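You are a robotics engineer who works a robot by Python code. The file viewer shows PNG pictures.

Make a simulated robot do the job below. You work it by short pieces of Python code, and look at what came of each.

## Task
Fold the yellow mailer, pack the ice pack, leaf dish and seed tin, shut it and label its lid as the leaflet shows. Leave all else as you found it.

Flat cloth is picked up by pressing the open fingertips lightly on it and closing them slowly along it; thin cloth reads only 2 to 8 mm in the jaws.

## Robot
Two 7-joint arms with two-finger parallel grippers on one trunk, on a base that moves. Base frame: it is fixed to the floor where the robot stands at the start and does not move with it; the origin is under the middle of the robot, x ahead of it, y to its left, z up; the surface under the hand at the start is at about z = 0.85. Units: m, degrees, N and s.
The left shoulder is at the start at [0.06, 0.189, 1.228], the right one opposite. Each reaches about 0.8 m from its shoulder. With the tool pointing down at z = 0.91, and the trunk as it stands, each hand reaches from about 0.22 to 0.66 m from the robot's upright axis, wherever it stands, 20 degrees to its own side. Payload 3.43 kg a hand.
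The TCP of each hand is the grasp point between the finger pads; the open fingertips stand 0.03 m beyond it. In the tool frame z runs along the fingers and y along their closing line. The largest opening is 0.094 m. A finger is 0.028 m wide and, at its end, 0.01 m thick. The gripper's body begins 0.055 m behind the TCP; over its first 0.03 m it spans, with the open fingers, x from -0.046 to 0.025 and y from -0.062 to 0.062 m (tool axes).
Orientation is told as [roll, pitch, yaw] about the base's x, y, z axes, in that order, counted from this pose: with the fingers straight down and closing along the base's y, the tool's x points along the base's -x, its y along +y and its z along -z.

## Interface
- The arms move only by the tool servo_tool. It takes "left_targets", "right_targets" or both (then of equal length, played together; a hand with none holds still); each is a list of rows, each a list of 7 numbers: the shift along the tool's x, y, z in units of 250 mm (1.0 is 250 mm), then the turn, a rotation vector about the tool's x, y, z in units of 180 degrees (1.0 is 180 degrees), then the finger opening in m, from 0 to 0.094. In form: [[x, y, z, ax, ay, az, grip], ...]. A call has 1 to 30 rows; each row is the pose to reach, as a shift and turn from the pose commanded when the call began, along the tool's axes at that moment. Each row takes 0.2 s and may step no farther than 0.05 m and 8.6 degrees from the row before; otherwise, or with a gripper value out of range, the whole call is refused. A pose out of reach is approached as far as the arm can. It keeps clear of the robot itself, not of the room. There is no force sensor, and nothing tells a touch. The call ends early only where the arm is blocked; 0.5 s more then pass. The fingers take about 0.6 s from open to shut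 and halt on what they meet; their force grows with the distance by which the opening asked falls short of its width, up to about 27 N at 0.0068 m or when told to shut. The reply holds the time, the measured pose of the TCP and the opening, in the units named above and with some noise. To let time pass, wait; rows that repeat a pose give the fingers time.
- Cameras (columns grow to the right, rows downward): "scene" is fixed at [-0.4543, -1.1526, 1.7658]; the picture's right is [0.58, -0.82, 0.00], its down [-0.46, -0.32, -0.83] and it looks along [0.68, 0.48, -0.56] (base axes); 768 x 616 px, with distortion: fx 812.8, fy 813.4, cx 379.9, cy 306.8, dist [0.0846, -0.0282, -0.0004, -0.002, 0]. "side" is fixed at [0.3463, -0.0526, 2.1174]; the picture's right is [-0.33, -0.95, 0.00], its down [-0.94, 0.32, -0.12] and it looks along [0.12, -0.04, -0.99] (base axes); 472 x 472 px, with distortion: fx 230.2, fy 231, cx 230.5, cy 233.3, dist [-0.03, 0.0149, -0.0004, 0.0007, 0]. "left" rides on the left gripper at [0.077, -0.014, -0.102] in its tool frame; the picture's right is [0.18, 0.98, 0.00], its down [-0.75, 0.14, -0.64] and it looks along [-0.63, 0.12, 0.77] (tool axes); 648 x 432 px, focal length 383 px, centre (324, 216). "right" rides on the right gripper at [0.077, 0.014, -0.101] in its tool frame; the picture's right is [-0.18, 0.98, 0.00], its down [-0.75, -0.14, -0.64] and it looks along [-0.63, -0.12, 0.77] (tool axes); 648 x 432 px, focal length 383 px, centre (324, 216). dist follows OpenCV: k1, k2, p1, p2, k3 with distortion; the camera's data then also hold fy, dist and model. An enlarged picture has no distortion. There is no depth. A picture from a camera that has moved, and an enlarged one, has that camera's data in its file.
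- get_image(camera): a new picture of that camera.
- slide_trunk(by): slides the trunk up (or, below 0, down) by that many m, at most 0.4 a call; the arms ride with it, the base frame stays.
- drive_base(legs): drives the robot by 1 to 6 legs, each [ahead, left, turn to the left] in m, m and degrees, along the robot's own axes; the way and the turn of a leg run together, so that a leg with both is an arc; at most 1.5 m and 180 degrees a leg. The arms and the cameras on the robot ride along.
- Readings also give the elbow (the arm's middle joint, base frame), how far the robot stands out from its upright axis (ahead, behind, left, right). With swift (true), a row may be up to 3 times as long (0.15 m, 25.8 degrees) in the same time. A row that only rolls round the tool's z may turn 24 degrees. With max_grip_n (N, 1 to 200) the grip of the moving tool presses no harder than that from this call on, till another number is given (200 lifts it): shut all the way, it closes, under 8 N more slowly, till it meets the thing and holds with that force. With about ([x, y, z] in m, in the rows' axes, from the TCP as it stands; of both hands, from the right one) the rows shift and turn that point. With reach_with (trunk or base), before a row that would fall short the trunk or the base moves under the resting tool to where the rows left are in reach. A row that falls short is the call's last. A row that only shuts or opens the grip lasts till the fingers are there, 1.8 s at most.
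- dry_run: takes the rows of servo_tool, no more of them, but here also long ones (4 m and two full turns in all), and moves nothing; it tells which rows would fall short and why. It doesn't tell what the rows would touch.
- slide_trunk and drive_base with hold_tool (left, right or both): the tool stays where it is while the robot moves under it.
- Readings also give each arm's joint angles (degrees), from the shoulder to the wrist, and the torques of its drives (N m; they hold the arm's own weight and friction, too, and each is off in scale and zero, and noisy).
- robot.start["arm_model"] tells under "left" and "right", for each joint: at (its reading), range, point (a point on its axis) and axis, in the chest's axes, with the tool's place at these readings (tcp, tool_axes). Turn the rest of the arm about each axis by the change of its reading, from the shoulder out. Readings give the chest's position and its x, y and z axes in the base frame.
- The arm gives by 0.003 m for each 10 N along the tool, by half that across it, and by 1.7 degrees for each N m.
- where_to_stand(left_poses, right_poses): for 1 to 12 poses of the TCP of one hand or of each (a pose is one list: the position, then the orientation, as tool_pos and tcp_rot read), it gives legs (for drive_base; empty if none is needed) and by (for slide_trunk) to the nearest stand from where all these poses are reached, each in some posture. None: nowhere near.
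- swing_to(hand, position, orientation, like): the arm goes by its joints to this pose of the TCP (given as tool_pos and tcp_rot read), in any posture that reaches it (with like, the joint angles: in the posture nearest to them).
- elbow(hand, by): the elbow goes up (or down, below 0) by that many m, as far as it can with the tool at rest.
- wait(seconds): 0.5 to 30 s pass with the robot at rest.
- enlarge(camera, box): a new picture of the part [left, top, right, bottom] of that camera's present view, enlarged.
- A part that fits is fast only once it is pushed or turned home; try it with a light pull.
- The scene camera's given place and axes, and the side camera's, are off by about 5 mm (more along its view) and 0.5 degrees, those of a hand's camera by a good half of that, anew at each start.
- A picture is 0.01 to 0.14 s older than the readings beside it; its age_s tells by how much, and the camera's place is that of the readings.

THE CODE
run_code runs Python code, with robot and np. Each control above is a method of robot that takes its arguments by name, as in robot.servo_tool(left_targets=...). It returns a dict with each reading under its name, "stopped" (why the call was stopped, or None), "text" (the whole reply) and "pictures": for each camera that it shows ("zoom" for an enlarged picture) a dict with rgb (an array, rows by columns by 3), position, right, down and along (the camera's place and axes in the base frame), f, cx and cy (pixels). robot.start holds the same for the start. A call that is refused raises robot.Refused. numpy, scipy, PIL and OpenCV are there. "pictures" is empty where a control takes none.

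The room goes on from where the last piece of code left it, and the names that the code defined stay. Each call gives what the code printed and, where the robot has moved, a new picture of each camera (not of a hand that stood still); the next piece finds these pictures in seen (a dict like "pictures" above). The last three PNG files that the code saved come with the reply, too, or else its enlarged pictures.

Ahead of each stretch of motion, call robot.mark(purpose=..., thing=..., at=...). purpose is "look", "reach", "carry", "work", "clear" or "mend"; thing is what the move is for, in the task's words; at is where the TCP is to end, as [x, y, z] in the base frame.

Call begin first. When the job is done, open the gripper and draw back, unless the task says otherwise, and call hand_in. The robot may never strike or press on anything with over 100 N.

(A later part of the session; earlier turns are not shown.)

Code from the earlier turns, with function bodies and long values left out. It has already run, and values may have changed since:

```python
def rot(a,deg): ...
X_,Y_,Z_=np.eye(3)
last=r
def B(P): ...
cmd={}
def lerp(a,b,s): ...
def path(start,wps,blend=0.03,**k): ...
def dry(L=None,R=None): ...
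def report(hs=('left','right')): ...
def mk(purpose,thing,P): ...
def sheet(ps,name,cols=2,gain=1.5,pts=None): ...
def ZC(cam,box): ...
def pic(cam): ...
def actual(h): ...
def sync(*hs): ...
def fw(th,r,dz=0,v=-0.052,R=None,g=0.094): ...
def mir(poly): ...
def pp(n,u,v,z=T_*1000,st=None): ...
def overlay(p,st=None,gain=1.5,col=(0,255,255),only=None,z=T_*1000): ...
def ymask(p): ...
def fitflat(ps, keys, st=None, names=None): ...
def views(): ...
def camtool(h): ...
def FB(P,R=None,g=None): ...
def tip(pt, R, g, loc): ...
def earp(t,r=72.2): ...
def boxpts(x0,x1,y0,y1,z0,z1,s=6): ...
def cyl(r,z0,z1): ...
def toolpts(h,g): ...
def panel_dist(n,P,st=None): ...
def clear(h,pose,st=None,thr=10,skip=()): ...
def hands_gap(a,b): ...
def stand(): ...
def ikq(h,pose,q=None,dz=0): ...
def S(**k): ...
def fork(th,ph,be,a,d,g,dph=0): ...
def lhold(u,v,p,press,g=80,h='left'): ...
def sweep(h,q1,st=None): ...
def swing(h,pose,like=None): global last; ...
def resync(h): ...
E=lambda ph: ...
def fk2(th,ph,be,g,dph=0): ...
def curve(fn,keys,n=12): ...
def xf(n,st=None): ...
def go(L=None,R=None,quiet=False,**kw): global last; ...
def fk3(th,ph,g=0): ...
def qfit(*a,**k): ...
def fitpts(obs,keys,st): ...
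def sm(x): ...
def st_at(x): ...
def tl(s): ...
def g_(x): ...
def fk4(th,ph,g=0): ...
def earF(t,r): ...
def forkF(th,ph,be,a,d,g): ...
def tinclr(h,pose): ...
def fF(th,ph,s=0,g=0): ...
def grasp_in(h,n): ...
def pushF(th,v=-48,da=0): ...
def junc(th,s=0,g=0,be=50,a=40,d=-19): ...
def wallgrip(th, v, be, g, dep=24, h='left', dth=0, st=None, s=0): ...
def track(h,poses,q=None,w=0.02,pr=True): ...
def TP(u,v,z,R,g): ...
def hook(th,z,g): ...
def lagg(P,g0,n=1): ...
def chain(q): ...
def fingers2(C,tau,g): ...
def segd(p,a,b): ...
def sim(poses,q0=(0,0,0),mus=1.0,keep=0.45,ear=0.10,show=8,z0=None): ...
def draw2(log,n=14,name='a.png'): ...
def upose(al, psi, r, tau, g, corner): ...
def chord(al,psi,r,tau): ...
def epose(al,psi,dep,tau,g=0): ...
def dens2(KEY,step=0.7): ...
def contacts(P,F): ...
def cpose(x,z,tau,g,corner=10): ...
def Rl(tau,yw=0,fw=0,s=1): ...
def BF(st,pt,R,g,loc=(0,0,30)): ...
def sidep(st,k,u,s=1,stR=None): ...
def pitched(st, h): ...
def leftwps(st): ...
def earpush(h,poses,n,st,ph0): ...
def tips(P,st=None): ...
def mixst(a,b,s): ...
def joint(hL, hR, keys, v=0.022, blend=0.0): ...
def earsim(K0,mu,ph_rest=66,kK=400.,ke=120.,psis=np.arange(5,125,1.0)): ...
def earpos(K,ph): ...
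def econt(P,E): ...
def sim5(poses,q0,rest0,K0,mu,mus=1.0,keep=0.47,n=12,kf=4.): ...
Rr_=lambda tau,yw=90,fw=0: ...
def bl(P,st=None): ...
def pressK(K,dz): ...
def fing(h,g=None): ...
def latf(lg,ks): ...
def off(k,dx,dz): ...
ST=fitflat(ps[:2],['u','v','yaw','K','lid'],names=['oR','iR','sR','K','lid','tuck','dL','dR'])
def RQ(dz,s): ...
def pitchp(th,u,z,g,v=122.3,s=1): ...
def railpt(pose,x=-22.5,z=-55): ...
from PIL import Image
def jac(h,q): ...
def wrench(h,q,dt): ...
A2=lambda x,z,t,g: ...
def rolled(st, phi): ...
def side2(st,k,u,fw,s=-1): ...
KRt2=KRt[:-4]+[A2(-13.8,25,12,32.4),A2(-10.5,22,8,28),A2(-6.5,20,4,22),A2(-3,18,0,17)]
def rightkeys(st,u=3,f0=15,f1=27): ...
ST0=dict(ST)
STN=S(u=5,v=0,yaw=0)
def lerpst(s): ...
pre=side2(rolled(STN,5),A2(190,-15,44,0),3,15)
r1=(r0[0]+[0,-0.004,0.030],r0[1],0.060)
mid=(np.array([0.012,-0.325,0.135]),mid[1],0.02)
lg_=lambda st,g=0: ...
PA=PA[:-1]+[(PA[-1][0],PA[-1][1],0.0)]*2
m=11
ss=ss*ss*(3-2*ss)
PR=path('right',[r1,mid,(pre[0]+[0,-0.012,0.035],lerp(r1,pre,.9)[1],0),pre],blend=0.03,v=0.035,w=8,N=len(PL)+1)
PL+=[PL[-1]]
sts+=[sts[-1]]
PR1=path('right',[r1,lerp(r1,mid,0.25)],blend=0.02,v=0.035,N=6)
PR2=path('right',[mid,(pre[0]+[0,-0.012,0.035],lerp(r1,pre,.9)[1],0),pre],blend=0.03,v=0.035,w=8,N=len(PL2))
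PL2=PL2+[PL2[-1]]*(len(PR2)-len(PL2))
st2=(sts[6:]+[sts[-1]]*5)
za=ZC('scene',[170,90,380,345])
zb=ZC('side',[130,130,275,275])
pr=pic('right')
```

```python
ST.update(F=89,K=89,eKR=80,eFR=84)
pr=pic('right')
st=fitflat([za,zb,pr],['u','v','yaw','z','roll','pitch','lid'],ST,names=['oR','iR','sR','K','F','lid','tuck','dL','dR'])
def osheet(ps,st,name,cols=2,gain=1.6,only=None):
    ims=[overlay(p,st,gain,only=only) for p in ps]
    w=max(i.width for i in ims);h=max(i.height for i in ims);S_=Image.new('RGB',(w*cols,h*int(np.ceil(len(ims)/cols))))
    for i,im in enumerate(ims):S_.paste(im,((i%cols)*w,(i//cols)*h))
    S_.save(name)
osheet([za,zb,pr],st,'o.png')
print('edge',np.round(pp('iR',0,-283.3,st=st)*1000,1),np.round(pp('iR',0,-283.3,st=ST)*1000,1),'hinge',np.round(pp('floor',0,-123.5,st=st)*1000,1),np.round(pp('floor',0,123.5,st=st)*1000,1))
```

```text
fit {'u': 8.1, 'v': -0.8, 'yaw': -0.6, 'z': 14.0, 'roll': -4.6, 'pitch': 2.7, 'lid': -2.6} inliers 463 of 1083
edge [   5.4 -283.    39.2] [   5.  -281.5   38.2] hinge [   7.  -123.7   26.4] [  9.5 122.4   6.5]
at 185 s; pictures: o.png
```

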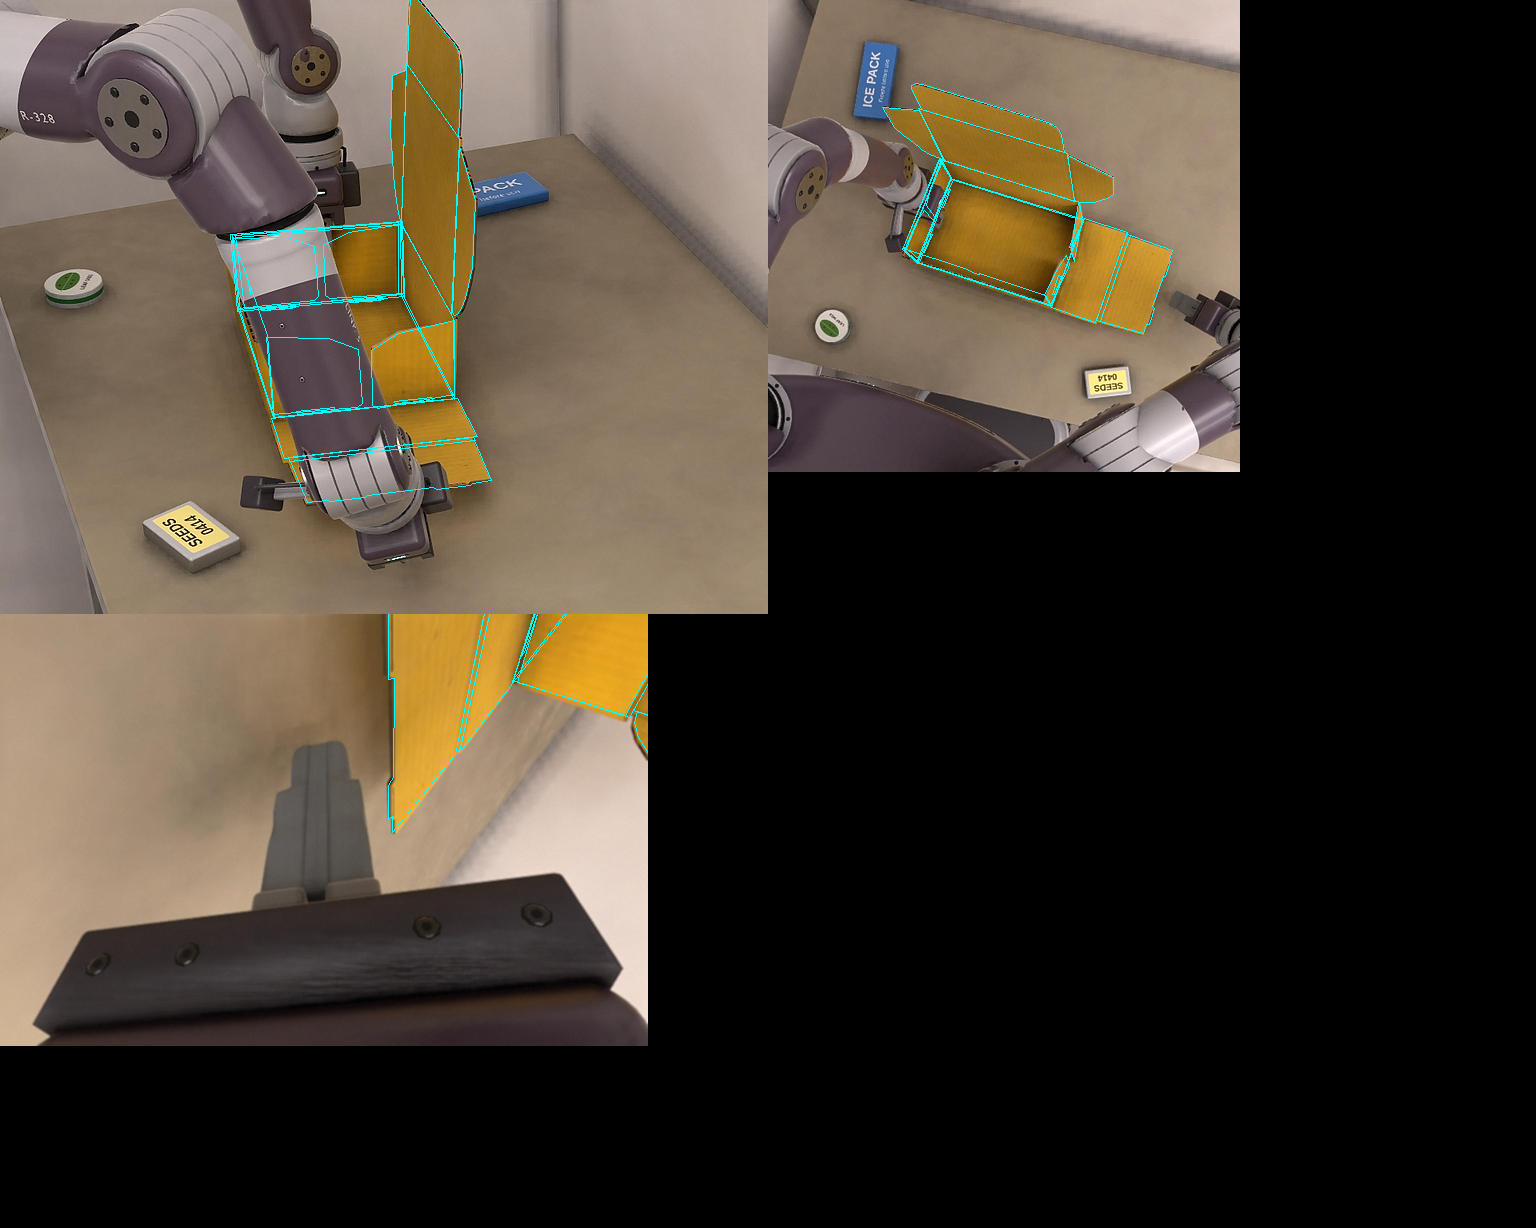

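```python
STF=S(u=10,v=-1.2,yaw=-0.6,z=0,roll=0,pitch=0)
stT=dict(st,pitch=0)
l0=cmd['left'];lf=lg_(STN);lf=(lf[0]+[0.001,0,-0.004],lf[1],0)
kk=[(l0,side2(stT,A2(172,-17,44,0),0,15)),(l0,side2(stT,A2(160,-13,44,0),0,15)),
    (lerp(l0,lf,0.55),side2(mixst(stT,STF,0.55),KRt2[1],0,15)),(lf,side2(STF,KRt2[2],0,15))]+[(lf,side2(STF,k,0,15)) for k in KRt2[3:6]]
PL,PR=joint(None,None,kk,v=0.020)
print(len(PL),tips(PR,STF))
for r in PR: 
    c=clear('right',r,STF,thr=7,skip=('oR','iR','sR'))
    if c: print(c)
mk('work','yellow mailer: right side wall',PR[-1][0])
go(PL,PR)
za=ZC('scene',[170,90,380,345]);zb=ZC('side',[130,130,275,275]);pr=pic('right')
ST.update(STF);ST.update(oR=50,sR=5,iR=5,lid=-1)
st=fitflat([za,zb,pr],['u','v','yaw','z','roll','pitch','lid','oR','iR'],ST,names=['oR','iR','sR','K','F','lid','tuck','dL','dR'])
osheet([za,zb,pr],st,'o.png')
```

```text
9 [(-1, -305, 26, 0), (-2, -288, 28, 0), (-1, -282, 44, 0), (0, -273, 59, 0), (0, -263, 73, 0), (0, -253, 88, 0), (0, -241, 101, 0), (0, -227, 111, 0), (0, -221, 115, 0)]
t 186.8 chest [-436.1   -2.1  390.3]
left cmd [  7.  121.8  40. ] err [1.4 0.5 4.7] rot [ 0.1 -0.5 -0.3] gap 0.013 q [-9.6, 50.9, 23.7, 88.7, 0.7, 18.1, 8.5] tq [-0.54, -10.91, -6.02, -2.48, -0.08, -0.23, -0.24]
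right cmd [  -0.3 -241.9  135.7] err [0.9 0.3 0.1] rot [-0.2  0.1 -0.2] gap 0.0 q [30.3, 54.3, 3.7, 110.1, -109.0, -48.5, 90.8] tq [-0.27, -13.77, -7.21, -0.8, -0.12, -1.03, 0.1]
fit {'u': 9.4, 'v': 1.1, 'yaw': -0.2, 'z': 2.0, 'roll': 0.2, 'pitch': 1.7, 'lid': -2.1, 'oR': 40.3, 'iR': 22.7} inliers 447 of 1083
at 187 s; pictures: scene, right, left, side, o.png
```

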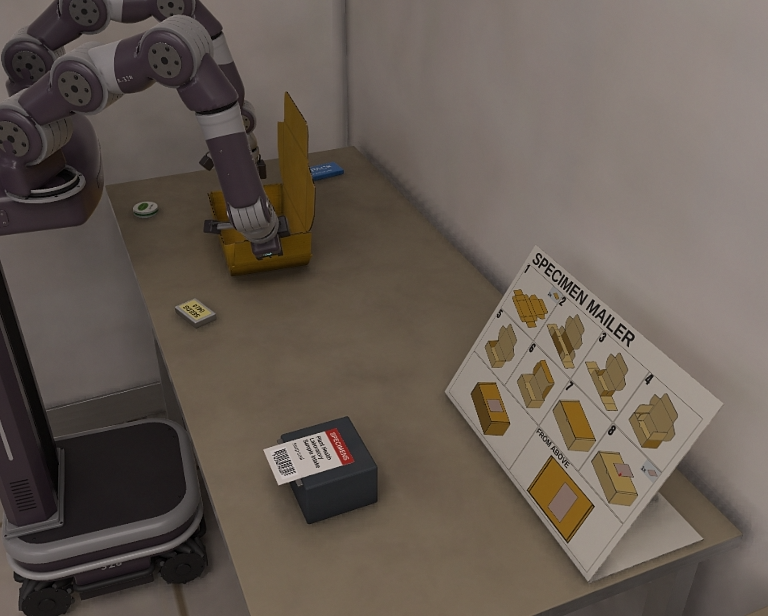

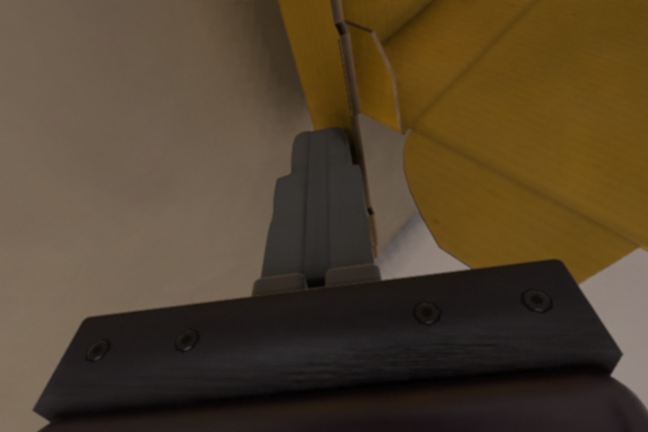

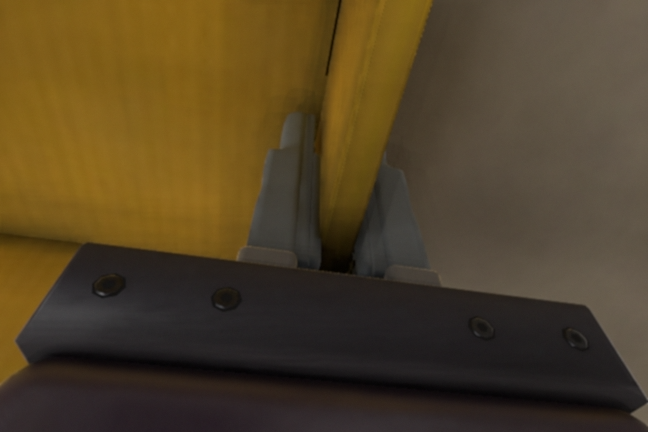

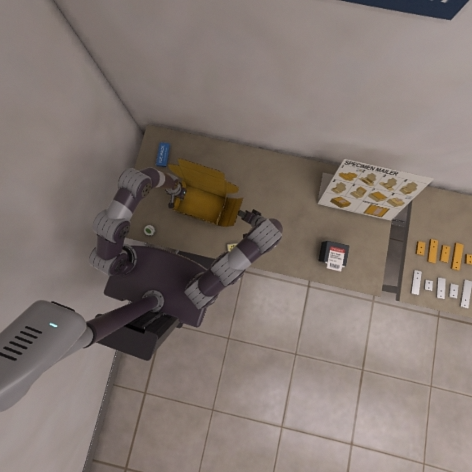

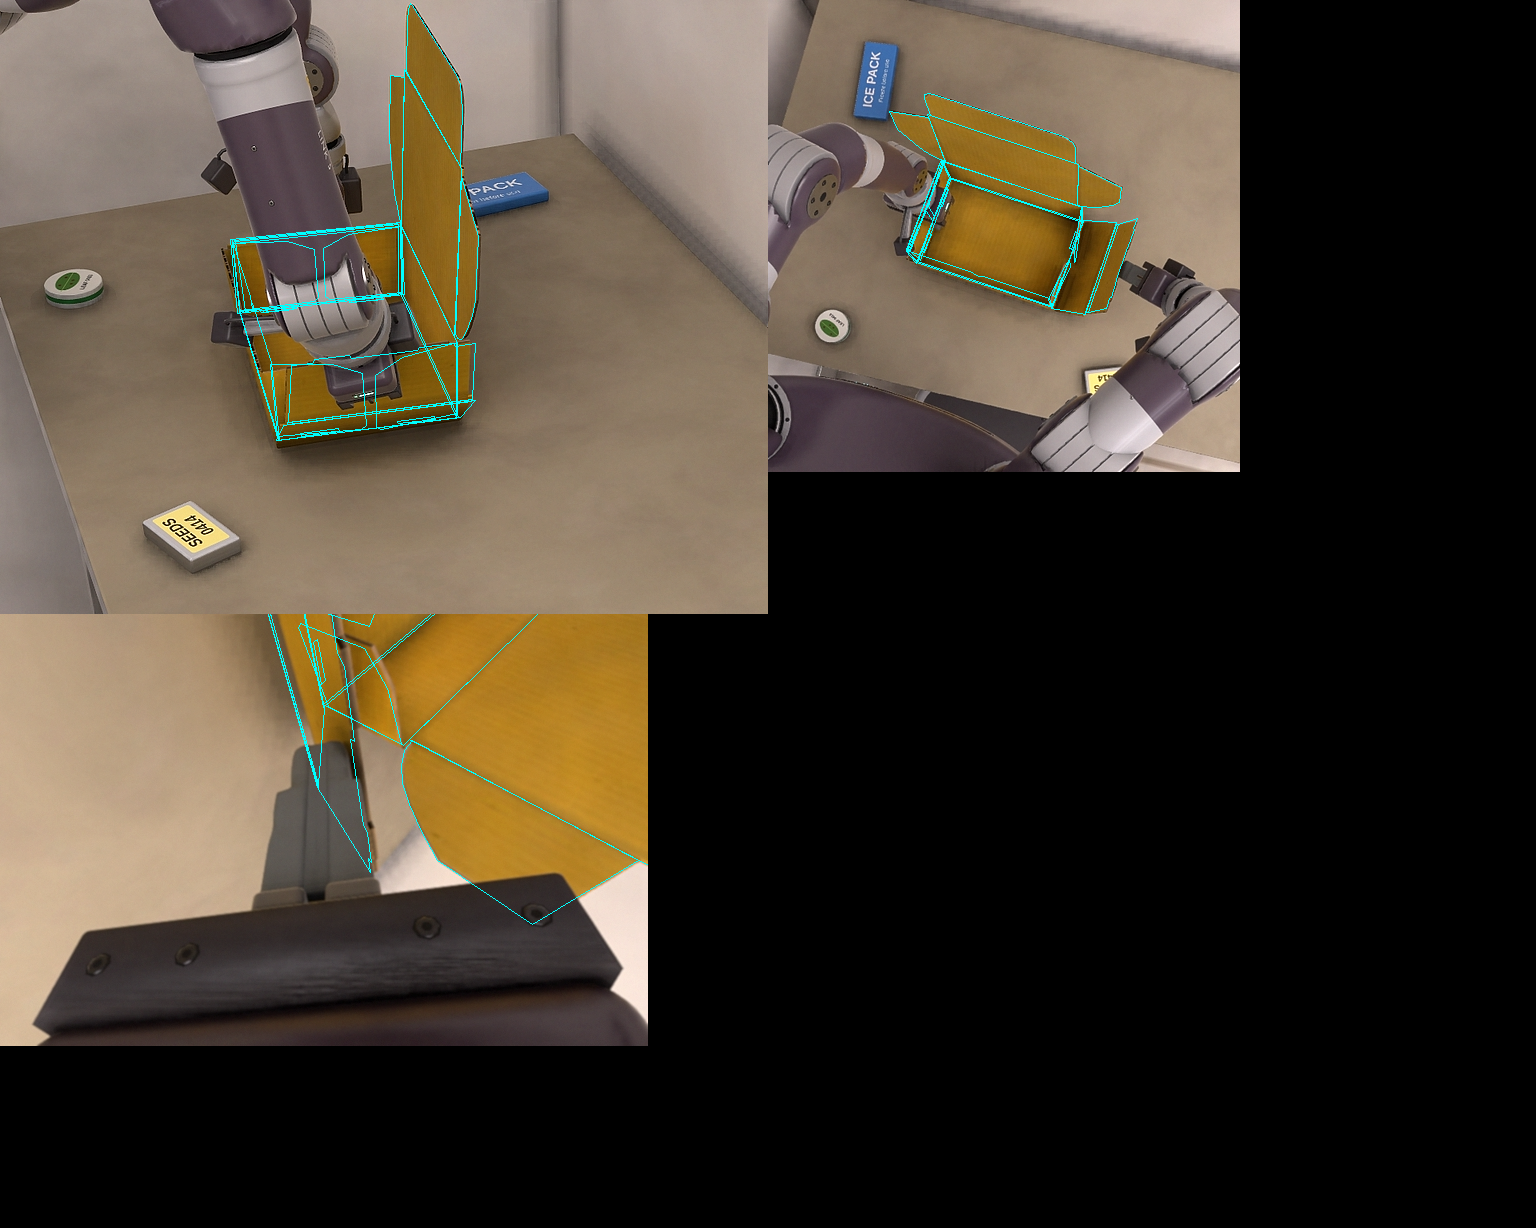

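```python
STF.update(u=10,v=0.6,yaw=-0.2,z=1.5)
fws=np.interp(np.arange(len(KRt2)),[0,5,13],[15,15,27])
kk=[(cmd['left'],side2(STF,k,1,f)) for k,f in list(zip(KRt2,fws))[6:13]]
_,PR=joint(None,None,kk,v=0.017)
g0=cmd['right'][2];PR=lagg(PR,g0)
print(len(PR),tips(PR,STF))
mk('work','yellow mailer: right inner wall',PR[-1][0])
go(R=PR)
za=ZC('scene',[170,90,380,345]);zb=ZC('side',[130,130,275,275]);pr=pic('right')
ST.update(STF);ST.update(oR=86,sR=45,iR=39,lid=-1,eKR=86,eFR=86,F=85)
st=fitflat([za,zb,pr],['u','v','yaw','z','roll','pitch','lid','F'],ST,names=['K','F','lid','tuck','dL','dR'])
osheet([za,zb,pr],st,'o.png')
```

```text
10 [(-1, -213, 114, 0), (0, -198, 116, 4), (1, -183, 115, 11), (1, -168, 112, 18), (1, -153, 111, 26), (1, -138, 108, 29), (1, -125, 100, 33), (1, -119, 87, 37), (1, -117, 81, 43), (1, -117, 81, 45)]
t 189.6 chest [-435.9   -1.6  390.3]
right cmd [  -2.4 -133.8  103.6] err [1.2 0.8 1.2] rot [ 0.4  0.  -0.4] gap 0.0448 q [12.3, 50.3, 17.7, 117.4, -60.6, -49.1, 56.5] tq [-0.02, -10.84, -5.95, 0.41, -0.54, -0.27, 0.0]
fit {'u': 10.7, 'v': 1.9, 'yaw': -0.2, 'z': 0.9, 'roll': 0.4, 'pitch': 1.3, 'lid': -2.4, 'F': 76.0} inliers 411 of 738
at 190 s; pictures: scene, right, side, o.png
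```

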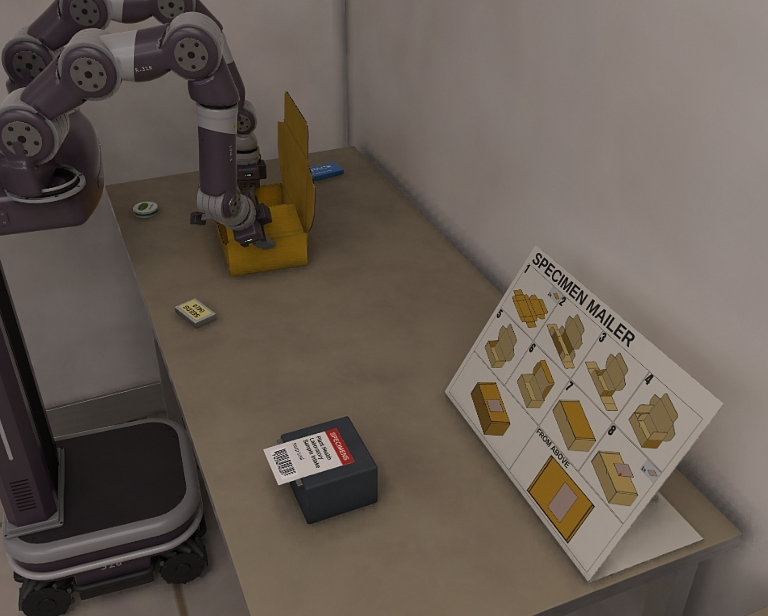

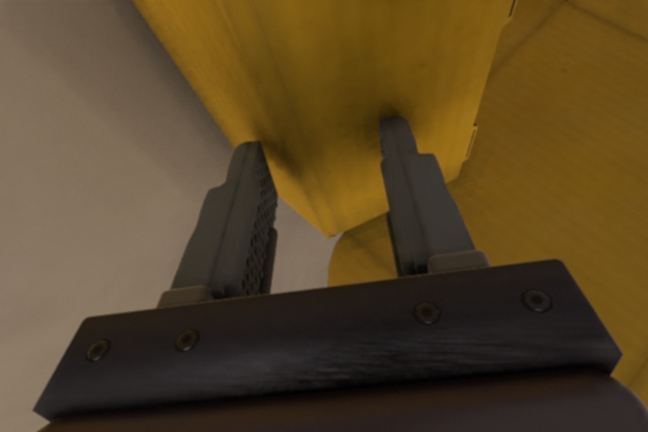

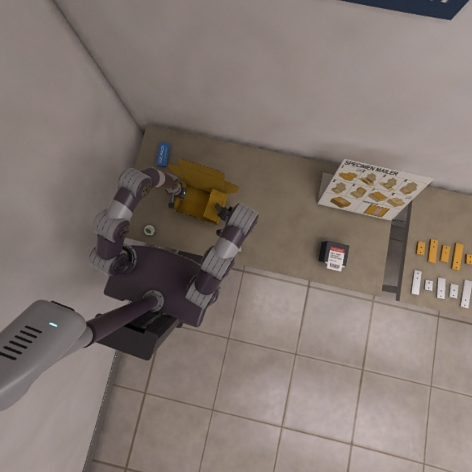

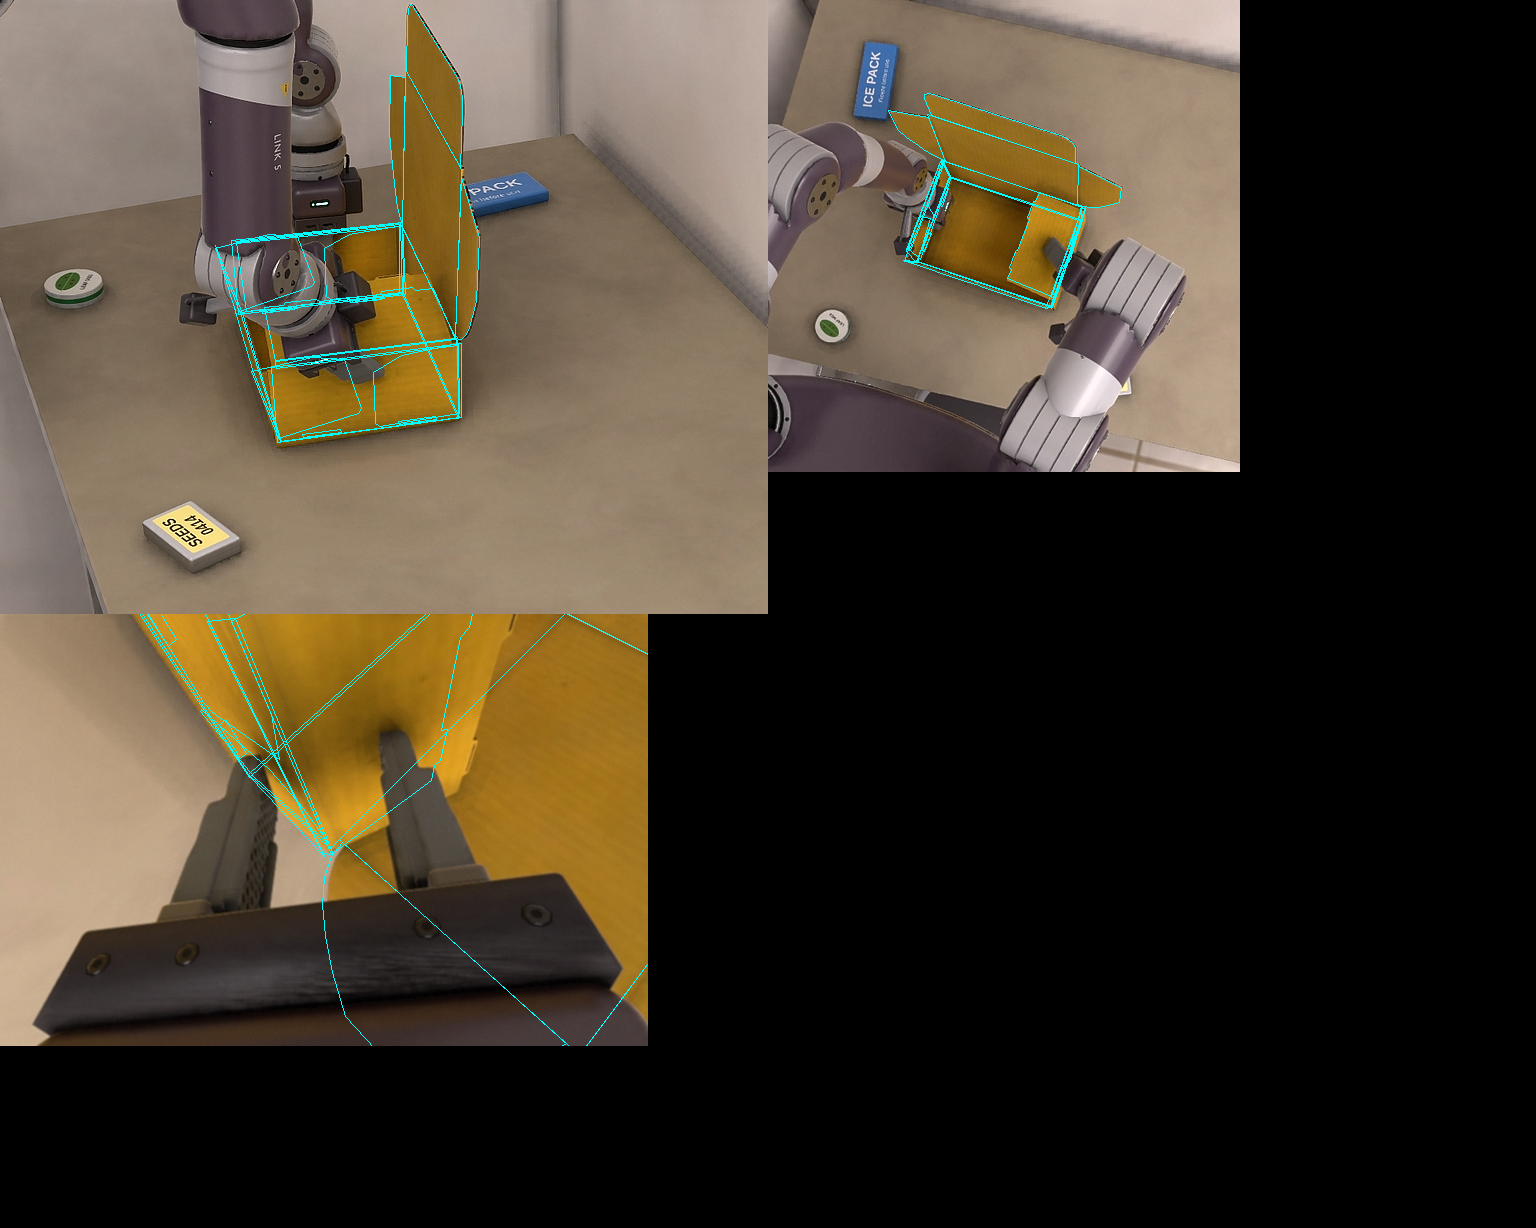

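```python
z1=ZC('scene',[205,200,285,285]);z2=ZC('side',[165,180,235,240]);pl=pic('left')
sheet([z1,z2,pl],'o.png',gain=1.9)
```

```text
at 190 s; pictures: o.png
```

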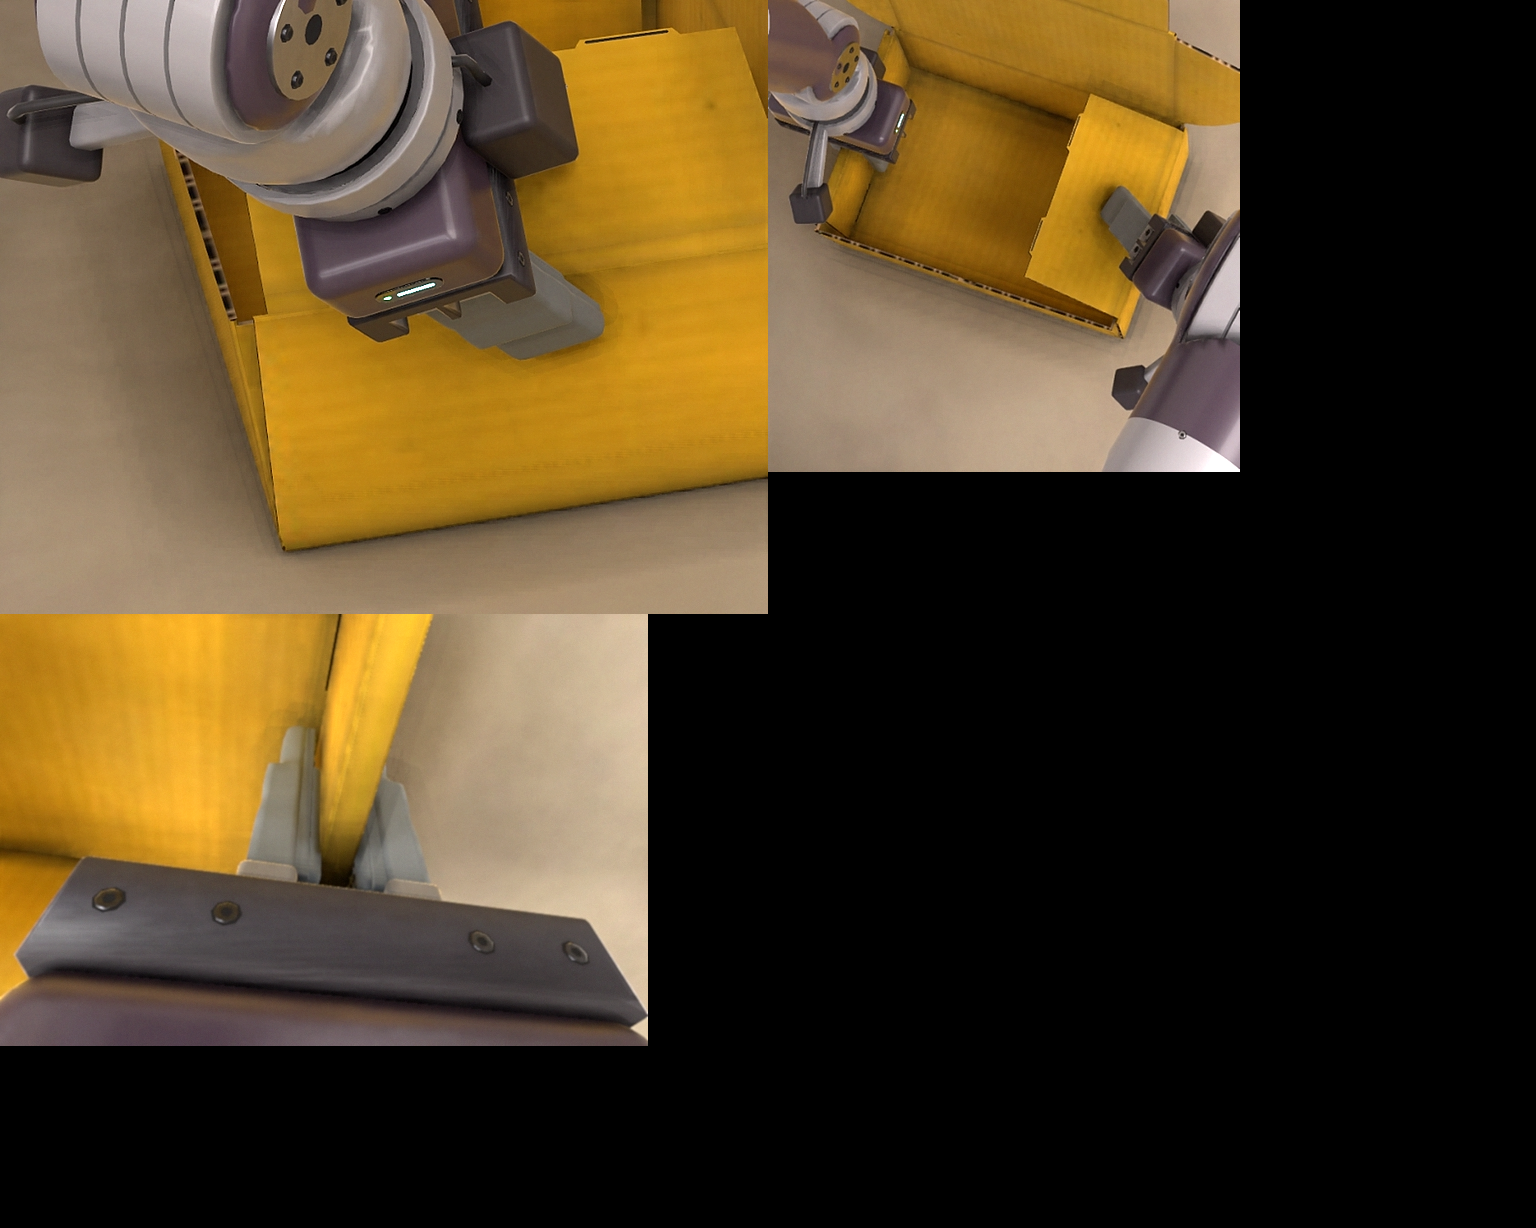

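```python
STF.update(u=10.5,v=1.0,z=1.0)
kk=[(cmd['left'],side2(STF,k,1,f)) for k,f in list(zip(KRt2,fws))[13:]]
_,PR=joint(None,None,kk,v=0.013)
g0=cmd['right'][2];PR=lagg(PR,g0)
PR[-1]=(PR[-1][0],PR[-1][1],0.0)
print(len(PR),tips(PR,STF))
for r in PR: 
    c=clear('right',r,dict(STF,F=86),thr=8,skip=('oR','iR','sR','eFR','eKR'))
    if c: print(c)
mk('work','yellow mailer: right inner wall',PR[-1][0])
go(R=PR,max_grip_n=22)
tq0=np.array(last['right_joint torques'])
z1=ZC('scene',[205,190,320,285]);z2=ZC('side',[165,180,235,240]);pr=pic('right');pl=pic('left')
sheet([z1,z2,pr,pl],'o.png',gain=1.9)
```

```text
8 [(1, -116, 77, 45), (1, -113, 65, 44), (1, -110, 52, 43), (1, -110, 39, 45), (1, -114, 31, 41), (1, -120, 27, 31), (1, -122, 25, 21), (1, -122, 25, 0)]
t 191.7 chest [-436.2   -0.6  389.7]
right cmd [  -2.5 -121.    53.1] err [0.3 4.  2.4] rot [ 1.2 -0.1 -0.3] gap 0.0242 q [-13.8, 48.0, 24.7, 112.9, 10.4, -32.6, 4.6] tq [2.42, -8.93, -4.29, 1.69, 0.41, 0.42, -0.17]
at 192 s; pictures: scene, right, side, o.png
```

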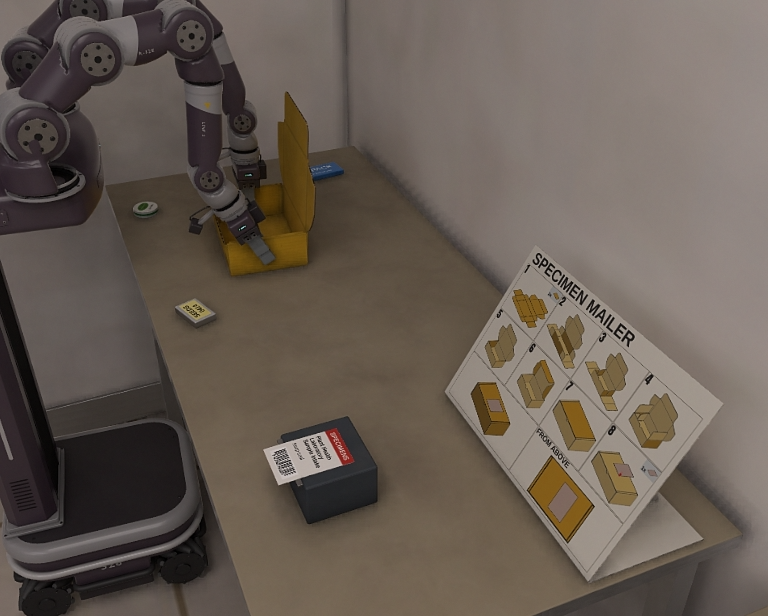

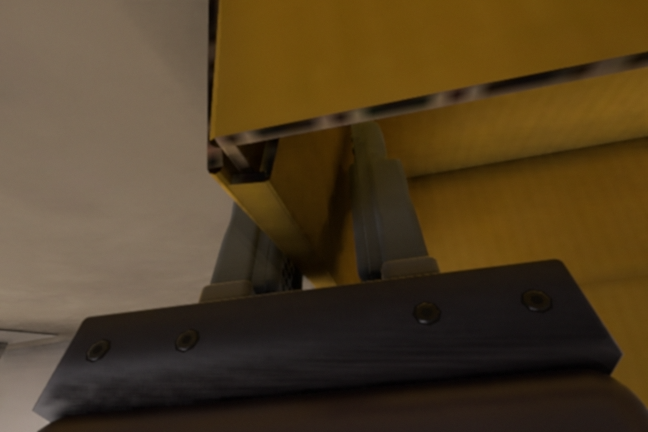

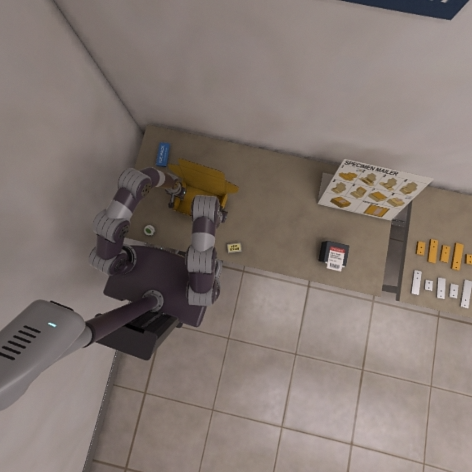

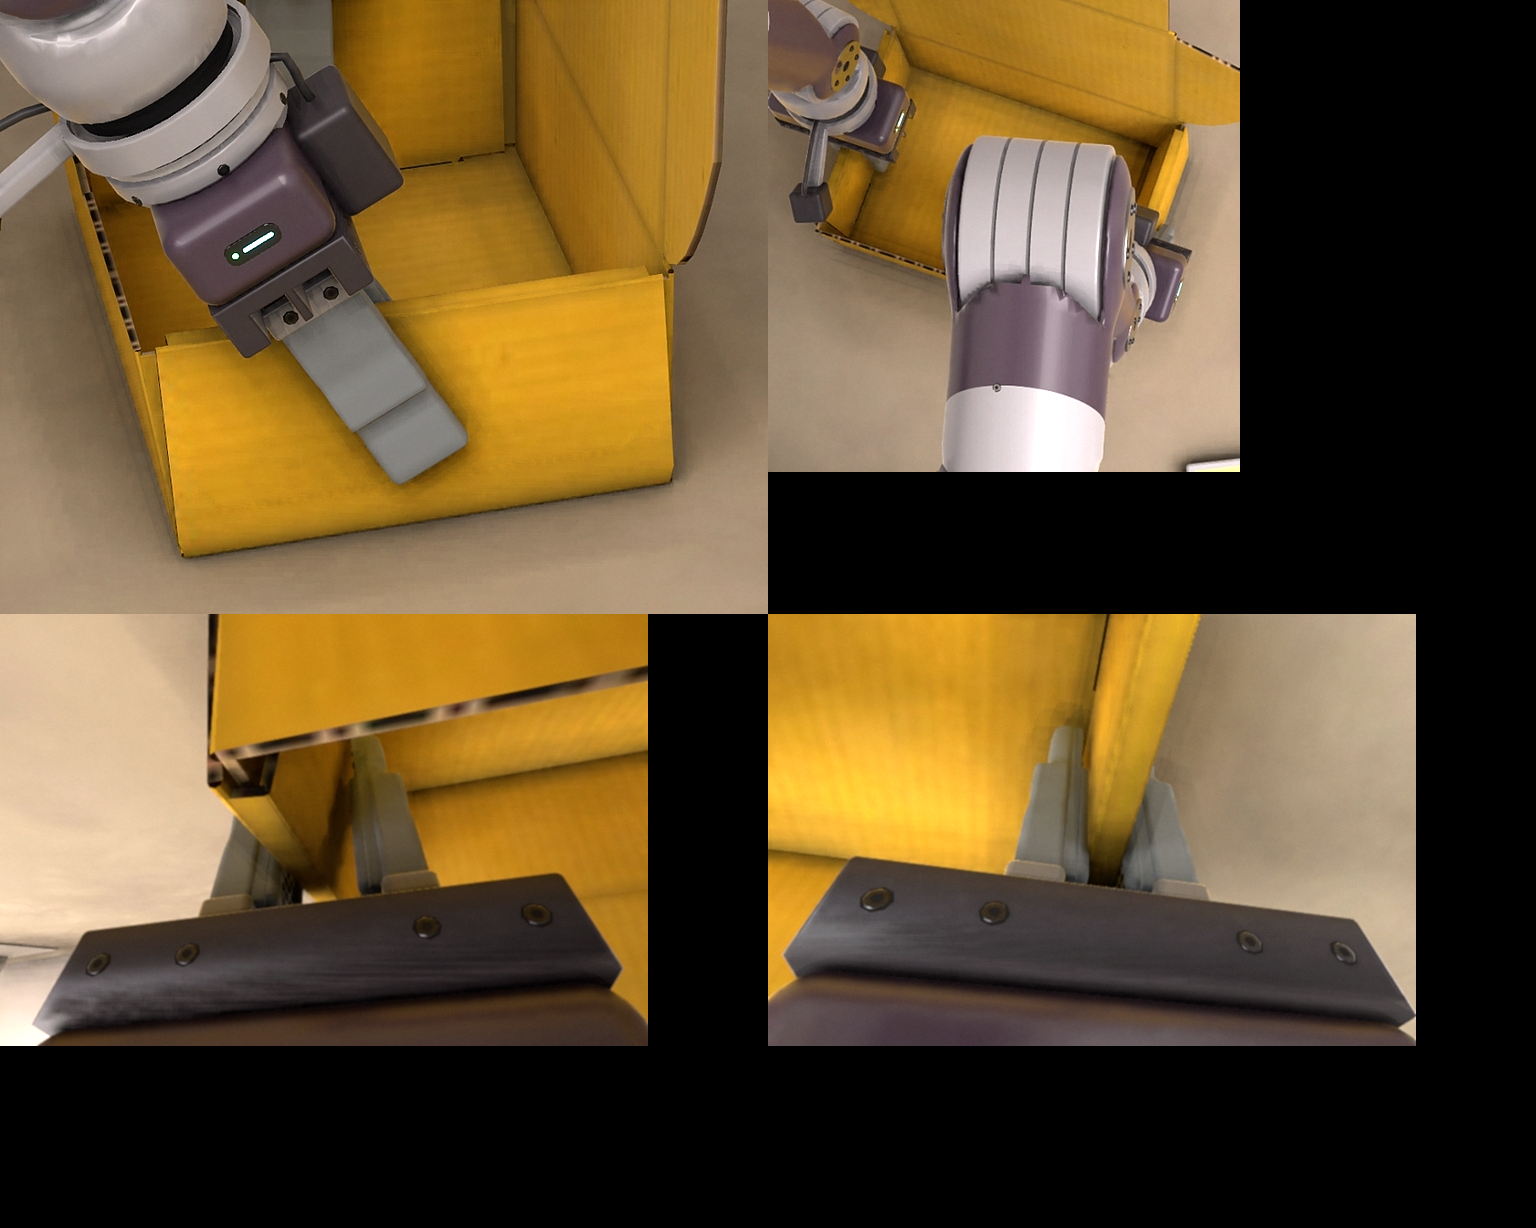

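```python
z1=ZC('right',[190,90,400,300]);z2=ZC('side',[205,188,235,218]);z3=ZC('scene',[270,215,320,255]);z4=ZC('right',[195,120,300,200])
sheet([z1,z2,z3,z4],'o.png',gain=2.2)
print(wrench('right',last['right_joint angles'],tq0-np.array([0,-11.0,-6.0,-0.3,-0.2,-0.2,0])))
report()
```

```text
(array([1.5, 7.2, 1.7]), array([ 0.11, -0.15, -0.16]), array([ 0.  ,  0.18, -0.31,  0.2 , -0.02, -0.06,  0.02]))
left cmd [  7.  121.8  40. ] err [1.7 0.9 4.4] rot [-0.1 -0.1 -0.2] gap 0.013 q [-9.7, 51.2, 23.5, 88.3, 1.0, 18.9, 8.3] tq [0.0, -11.03, -5.77, -2.03, -0.12, -0.12, -0.33]
right cmd [  -2.5 -121.    53.1] err [0.3 4.  2.4] rot [ 1.2 -0.1 -0.3] gap 0.0242 q [-13.8, 48.0, 24.7, 112.9, 10.4, -32.6, 4.6] tq [2.42, -8.93, -4.29, 1.69, 0.41, 0.42, -0.17]
at 192 s; pictures: o.png
```

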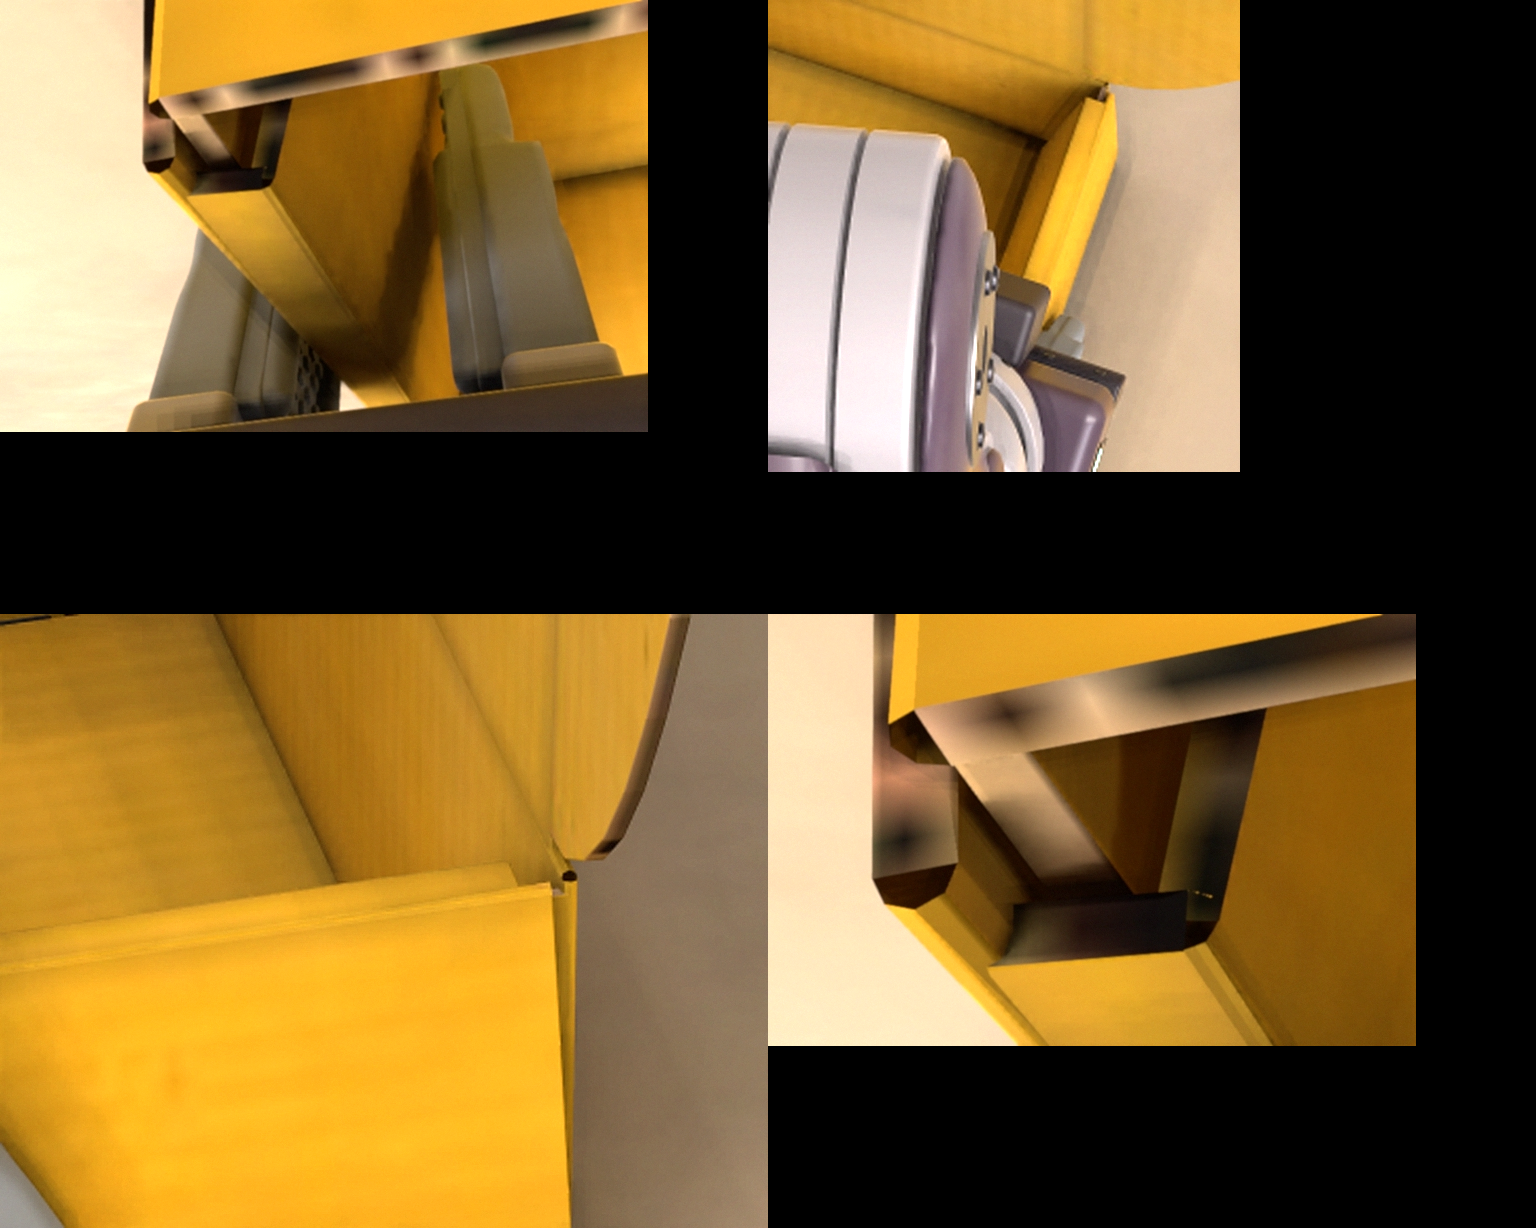

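```python
p=side2(STF,A2(-4,21,4,0),1,27)
mk('work','yellow mailer: right inner wall',p[0])
go(R=[p,p,p],max_grip_n=200)
z1=ZC('right',[190,90,400,300]);z2=ZC('side',[205,188,235,218])
sheet([z1,z2],'o.png',gain=2.2)
```

```text
t 192.7 chest [-435.6   -0.9  390. ]
right cmd [  -2.6 -122.2   56. ] err [-0.8  1.1  0.1] rot [ 0.2  0.3 -0.3] gap 0.0163 q [-11.1, 47.3, 25.3, 113.2, 3.0, -32.9, 9.9] tq [-0.28, -13.49, -7.79, -0.75, -0.21, -0.53, 0.16]
at 193 s; pictures: scene, right, side, o.png
```

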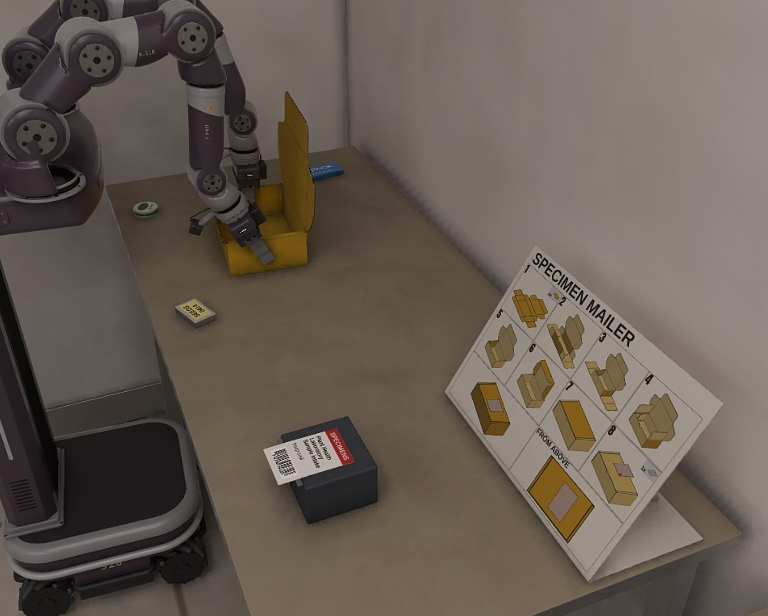

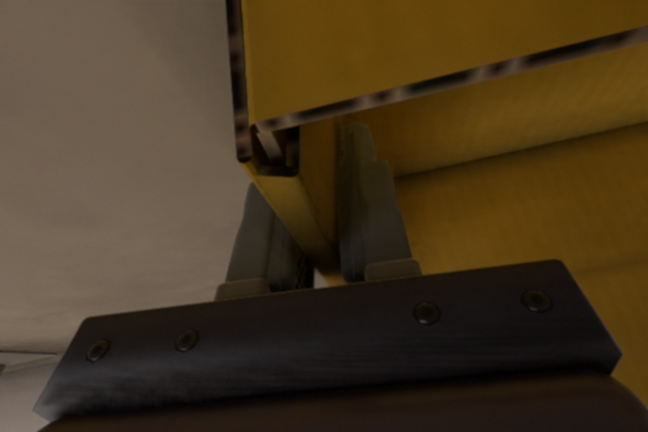

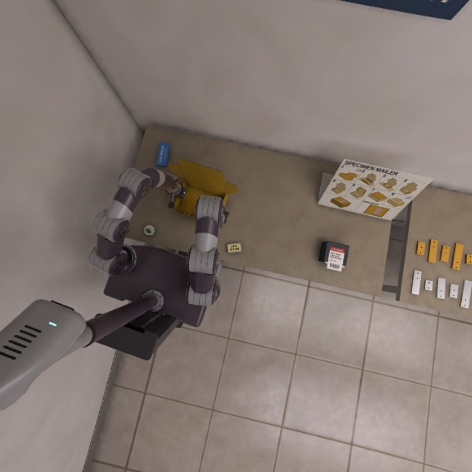

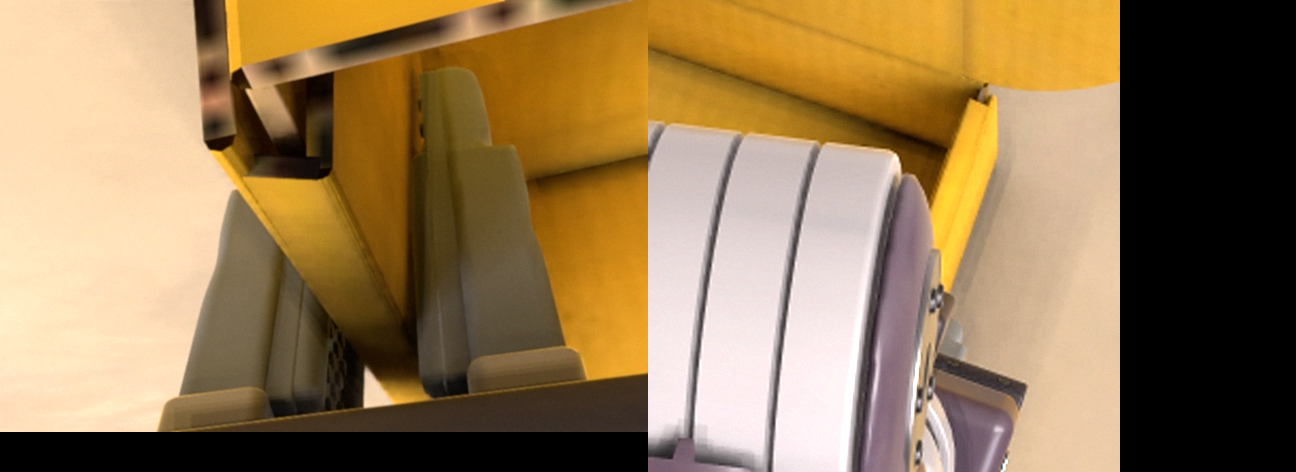

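```python
pR=lambda u,z,g=0,tau=0:BF(STF,(u,-122.0,z),rot(X_,tau)@Rl(0,0,27,-1),g)
go(R=[pR(1,27,0,1),pR(1,27,0,0)])
tq0=np.array(last['right_joint torques'])
if last['right_finger_gap']<0.0142:
    PR=[pR(1,18),pR(3,9),pR(5,2),pR(6,-1)]
    mk('work','yellow mailer: right wall top',PR[-1][0])
    try: go(R=PR,max_grip_n=22)
    except RuntimeError: print(last['text'])
    print(wrench('right',last['right_joint angles'],np.array(last['right_joint torques'])-tq0))
z1=ZC('right',[190,90,400,300]);z2=ZC('side',[205,188,235,218]);z3=ZC('scene',[205,190,320,285])
sheet([z1,z2,z3],'o.png',gain=2.2)
```

```text
t 193.4 chest [-435.6   -1.5  389.3]
right cmd [  -2.5 -121.    54.7] err [-0.1  0.3  2.6] rot [ 0.8  0.3 -0.4] gap 0.0163 q [-13.5, 47.6, 24.7, 112.9, 10.7, -31.9, 3.9] tq [-3.49, -12.58, -7.33, -1.97, -1.16, -0.54, -0.11]
at 193 s; pictures: scene, right, side, o.png
```

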